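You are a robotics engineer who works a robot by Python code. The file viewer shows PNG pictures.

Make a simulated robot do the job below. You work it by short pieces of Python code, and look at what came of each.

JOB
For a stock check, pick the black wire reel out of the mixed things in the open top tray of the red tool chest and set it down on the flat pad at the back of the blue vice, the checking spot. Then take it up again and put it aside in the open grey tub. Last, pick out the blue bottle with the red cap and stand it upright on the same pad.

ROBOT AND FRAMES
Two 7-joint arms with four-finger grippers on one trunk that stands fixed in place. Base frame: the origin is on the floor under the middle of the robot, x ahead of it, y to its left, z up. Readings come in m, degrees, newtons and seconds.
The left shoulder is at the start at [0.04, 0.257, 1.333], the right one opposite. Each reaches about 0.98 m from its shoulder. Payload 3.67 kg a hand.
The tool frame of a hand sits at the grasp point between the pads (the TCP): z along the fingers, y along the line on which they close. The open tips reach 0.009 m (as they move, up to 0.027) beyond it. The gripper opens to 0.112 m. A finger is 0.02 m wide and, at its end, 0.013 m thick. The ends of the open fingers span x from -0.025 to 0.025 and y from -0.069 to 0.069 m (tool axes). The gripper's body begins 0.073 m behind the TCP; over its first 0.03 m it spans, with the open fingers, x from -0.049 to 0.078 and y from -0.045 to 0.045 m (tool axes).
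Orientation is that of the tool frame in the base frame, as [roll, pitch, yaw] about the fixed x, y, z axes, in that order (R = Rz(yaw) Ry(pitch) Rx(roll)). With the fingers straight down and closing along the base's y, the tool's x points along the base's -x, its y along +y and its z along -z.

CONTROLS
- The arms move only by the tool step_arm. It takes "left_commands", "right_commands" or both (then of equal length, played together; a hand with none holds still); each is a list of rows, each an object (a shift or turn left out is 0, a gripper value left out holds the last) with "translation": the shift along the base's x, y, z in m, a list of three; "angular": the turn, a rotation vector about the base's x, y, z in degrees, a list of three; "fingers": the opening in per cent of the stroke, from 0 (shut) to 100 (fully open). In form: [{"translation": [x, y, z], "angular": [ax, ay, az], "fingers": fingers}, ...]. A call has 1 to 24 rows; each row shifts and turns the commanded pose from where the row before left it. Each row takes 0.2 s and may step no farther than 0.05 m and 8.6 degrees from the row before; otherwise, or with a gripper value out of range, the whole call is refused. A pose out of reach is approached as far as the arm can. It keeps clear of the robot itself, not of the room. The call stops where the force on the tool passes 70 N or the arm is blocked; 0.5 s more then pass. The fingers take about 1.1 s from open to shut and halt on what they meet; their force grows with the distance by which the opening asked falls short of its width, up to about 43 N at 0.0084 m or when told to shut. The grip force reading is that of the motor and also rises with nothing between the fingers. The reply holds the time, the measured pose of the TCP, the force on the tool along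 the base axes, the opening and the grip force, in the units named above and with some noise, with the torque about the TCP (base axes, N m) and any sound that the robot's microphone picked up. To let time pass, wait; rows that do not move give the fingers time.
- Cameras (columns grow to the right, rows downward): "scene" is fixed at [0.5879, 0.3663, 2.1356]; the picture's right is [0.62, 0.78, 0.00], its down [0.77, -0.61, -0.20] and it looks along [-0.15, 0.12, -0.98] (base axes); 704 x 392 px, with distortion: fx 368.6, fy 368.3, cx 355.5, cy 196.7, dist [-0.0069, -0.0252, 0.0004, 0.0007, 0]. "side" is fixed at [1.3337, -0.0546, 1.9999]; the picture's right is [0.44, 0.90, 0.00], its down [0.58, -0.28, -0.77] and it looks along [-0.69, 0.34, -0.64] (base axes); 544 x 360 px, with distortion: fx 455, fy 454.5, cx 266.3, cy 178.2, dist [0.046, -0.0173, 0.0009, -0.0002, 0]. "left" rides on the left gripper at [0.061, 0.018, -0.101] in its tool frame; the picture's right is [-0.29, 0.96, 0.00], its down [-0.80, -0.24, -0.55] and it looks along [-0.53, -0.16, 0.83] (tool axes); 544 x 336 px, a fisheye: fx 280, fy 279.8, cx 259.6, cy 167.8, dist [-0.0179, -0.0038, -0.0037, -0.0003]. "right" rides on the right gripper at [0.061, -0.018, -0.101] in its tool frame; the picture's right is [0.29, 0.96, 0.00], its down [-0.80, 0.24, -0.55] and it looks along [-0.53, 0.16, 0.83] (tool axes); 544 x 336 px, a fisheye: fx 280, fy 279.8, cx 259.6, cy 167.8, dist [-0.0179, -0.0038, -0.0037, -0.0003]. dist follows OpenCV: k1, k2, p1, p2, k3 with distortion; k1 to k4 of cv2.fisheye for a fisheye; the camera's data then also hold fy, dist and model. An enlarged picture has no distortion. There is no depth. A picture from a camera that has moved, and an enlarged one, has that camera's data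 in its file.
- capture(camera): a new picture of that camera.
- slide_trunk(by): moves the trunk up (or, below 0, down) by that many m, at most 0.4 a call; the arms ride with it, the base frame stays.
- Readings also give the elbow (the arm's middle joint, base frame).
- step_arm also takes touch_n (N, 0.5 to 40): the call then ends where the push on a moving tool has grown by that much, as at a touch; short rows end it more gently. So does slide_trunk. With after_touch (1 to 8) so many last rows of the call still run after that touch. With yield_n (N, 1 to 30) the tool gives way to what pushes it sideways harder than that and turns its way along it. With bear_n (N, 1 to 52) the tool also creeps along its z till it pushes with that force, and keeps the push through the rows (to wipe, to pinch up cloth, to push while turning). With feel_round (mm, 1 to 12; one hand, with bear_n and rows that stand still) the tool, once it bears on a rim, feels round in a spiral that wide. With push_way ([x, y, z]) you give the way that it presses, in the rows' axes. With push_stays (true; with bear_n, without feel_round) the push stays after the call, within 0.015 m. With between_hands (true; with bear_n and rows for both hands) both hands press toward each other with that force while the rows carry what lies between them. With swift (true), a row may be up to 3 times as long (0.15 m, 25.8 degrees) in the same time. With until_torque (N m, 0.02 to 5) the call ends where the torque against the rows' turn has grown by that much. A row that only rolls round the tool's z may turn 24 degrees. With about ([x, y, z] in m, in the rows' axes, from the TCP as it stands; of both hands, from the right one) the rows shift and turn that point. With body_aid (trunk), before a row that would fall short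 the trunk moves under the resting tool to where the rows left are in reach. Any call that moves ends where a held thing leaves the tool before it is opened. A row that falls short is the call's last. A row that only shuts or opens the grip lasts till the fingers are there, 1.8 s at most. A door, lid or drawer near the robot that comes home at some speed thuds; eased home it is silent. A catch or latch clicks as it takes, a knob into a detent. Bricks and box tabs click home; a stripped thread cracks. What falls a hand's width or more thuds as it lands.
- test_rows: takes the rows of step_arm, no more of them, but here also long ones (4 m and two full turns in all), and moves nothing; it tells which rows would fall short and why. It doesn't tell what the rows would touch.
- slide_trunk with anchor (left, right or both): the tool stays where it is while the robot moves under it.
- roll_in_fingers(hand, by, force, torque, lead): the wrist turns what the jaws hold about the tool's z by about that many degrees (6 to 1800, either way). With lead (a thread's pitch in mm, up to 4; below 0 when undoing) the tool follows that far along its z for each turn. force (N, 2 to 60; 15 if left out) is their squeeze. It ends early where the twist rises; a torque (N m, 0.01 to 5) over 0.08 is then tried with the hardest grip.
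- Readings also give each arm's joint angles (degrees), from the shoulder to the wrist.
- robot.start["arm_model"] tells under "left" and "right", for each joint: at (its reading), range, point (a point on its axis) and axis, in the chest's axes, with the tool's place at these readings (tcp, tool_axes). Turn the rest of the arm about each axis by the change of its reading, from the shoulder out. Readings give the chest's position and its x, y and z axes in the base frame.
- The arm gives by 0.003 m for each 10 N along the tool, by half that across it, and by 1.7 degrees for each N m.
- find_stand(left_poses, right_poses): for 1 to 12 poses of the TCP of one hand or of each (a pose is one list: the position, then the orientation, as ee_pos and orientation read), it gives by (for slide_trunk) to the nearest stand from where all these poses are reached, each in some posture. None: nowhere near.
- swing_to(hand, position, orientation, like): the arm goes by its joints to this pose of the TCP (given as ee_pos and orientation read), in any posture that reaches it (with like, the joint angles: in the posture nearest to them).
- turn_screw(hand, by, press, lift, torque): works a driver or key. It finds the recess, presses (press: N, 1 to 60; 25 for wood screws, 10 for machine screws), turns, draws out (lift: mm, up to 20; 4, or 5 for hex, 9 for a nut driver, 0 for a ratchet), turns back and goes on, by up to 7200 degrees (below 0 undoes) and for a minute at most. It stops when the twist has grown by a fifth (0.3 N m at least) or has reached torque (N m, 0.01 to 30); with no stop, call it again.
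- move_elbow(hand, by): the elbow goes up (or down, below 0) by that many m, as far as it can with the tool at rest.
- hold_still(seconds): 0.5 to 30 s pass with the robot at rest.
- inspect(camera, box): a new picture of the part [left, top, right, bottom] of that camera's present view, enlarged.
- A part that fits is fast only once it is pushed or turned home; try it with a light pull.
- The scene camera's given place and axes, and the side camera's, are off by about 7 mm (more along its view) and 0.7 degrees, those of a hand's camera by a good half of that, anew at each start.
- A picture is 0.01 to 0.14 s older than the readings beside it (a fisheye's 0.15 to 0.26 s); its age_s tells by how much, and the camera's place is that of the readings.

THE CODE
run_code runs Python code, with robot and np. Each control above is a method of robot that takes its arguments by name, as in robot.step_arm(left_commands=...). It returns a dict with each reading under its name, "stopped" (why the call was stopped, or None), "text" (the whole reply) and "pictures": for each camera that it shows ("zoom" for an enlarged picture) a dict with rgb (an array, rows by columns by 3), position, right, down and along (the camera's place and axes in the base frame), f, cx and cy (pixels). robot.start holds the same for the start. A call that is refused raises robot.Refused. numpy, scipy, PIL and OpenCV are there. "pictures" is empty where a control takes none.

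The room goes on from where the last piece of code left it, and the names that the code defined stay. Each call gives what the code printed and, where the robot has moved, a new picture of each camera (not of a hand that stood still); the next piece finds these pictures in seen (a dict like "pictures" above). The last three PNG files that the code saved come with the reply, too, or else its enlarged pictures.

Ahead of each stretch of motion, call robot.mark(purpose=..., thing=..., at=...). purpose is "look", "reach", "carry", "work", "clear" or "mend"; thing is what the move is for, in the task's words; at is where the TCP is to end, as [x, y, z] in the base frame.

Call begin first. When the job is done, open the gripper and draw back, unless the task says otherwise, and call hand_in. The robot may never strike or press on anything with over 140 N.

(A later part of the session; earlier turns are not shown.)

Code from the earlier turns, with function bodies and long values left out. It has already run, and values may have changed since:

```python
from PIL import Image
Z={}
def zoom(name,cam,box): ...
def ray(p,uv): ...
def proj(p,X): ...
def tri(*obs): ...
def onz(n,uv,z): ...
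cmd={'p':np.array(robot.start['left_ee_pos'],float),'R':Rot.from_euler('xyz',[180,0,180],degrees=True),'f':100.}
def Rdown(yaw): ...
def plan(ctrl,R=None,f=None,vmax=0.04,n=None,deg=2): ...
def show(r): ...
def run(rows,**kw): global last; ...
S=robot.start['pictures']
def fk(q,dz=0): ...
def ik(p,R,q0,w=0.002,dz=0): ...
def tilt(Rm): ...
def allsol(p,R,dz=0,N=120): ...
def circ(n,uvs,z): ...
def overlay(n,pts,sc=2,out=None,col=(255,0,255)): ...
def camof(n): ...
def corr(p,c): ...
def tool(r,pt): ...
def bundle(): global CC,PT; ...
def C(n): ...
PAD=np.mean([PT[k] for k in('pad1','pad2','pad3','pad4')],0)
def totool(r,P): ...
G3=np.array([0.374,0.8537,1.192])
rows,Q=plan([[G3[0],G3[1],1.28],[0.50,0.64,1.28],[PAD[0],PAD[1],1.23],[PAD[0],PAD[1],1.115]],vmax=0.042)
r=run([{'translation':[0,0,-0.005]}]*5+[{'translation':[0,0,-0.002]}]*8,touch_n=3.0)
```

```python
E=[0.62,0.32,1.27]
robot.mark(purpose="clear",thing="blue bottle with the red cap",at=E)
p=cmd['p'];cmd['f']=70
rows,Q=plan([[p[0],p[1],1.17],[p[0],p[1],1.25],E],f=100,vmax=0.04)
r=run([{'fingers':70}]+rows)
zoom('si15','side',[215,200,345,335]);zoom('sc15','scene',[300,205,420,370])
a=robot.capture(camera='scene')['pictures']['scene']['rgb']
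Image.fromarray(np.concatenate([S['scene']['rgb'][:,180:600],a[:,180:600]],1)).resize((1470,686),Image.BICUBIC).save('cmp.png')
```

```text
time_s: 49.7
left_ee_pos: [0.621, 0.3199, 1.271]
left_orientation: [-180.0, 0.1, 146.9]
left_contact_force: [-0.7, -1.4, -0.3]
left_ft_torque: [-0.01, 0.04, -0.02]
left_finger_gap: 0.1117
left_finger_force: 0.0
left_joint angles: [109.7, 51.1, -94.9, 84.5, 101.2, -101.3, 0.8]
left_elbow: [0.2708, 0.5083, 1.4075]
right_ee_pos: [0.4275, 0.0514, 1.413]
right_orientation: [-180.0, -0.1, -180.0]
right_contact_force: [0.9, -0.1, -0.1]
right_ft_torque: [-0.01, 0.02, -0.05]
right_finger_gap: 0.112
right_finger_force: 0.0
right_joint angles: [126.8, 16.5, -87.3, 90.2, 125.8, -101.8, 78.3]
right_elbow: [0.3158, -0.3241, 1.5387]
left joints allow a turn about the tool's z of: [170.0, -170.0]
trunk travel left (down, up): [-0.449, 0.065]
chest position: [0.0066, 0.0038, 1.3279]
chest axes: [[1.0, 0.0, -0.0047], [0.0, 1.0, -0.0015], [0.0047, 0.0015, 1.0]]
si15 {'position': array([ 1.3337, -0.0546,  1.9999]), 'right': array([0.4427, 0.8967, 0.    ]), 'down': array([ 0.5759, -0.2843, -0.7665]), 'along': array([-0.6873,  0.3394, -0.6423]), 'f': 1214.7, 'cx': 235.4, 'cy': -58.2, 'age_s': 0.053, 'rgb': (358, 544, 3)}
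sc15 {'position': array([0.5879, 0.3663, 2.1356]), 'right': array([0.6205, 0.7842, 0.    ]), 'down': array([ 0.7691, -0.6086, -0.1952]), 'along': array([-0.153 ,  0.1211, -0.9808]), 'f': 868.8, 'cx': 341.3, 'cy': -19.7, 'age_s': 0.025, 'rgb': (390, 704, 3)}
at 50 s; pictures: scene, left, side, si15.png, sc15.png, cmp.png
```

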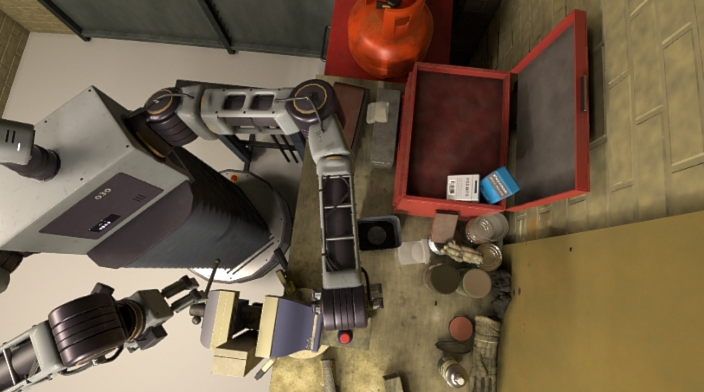

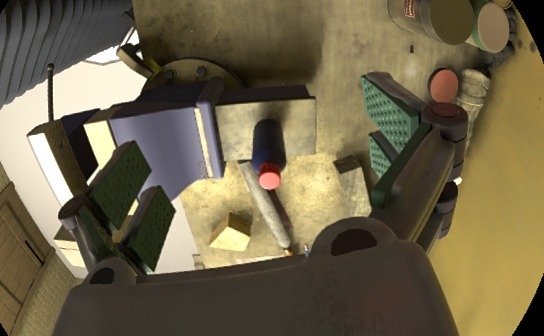

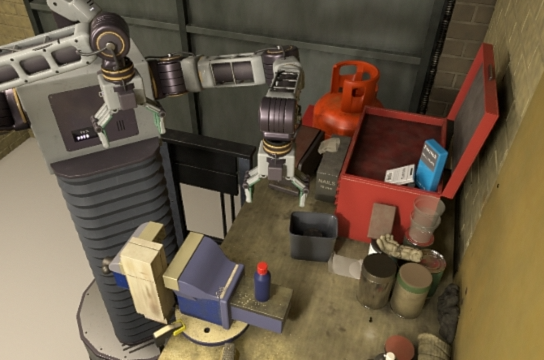

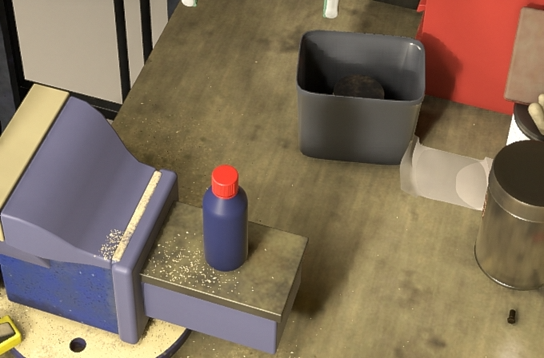

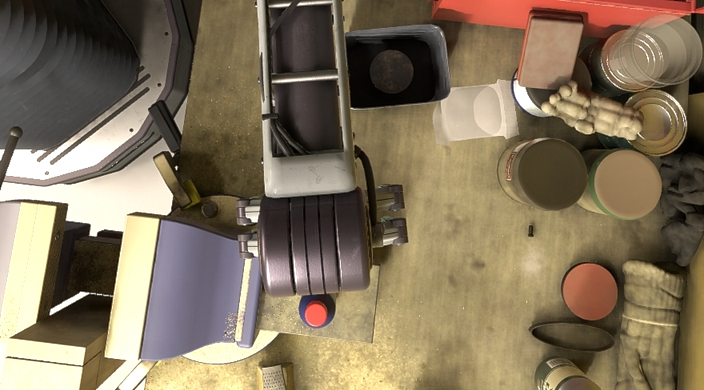

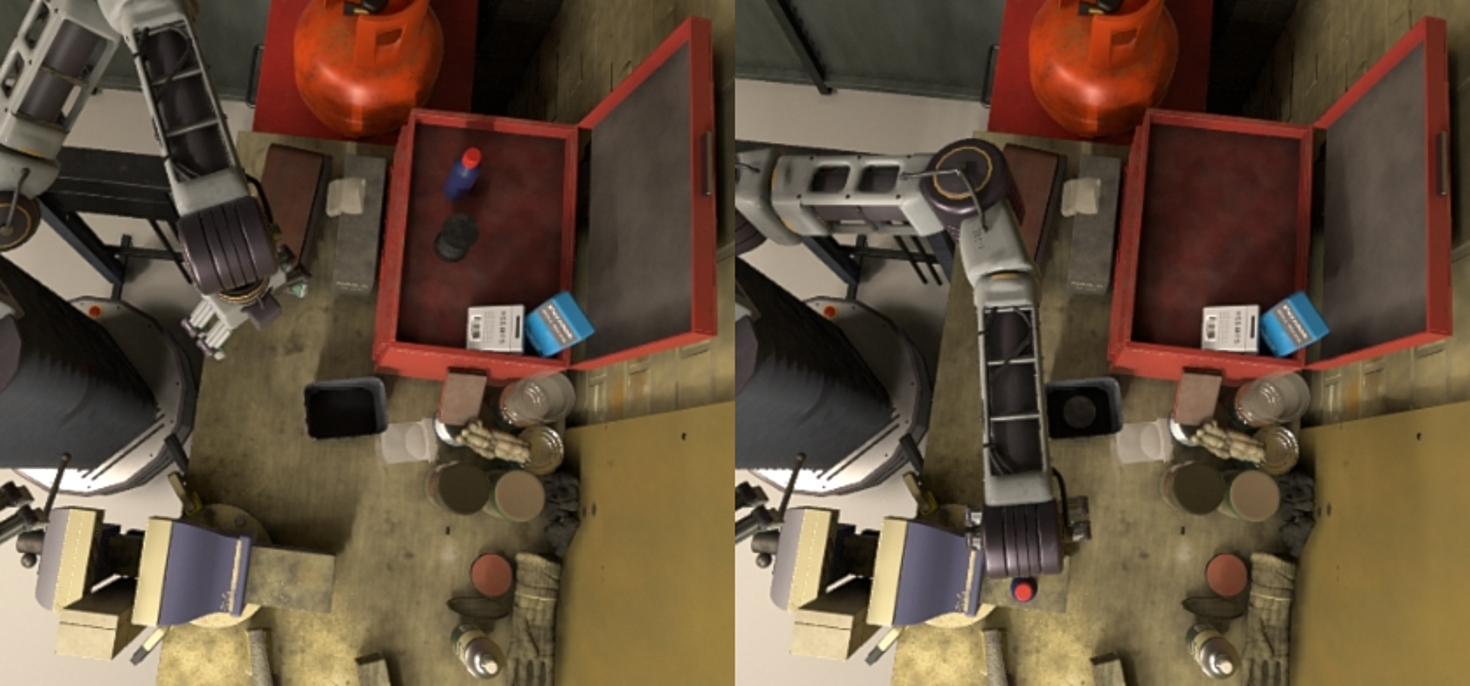

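Request:
hand_in()

```text
Handed in.
```

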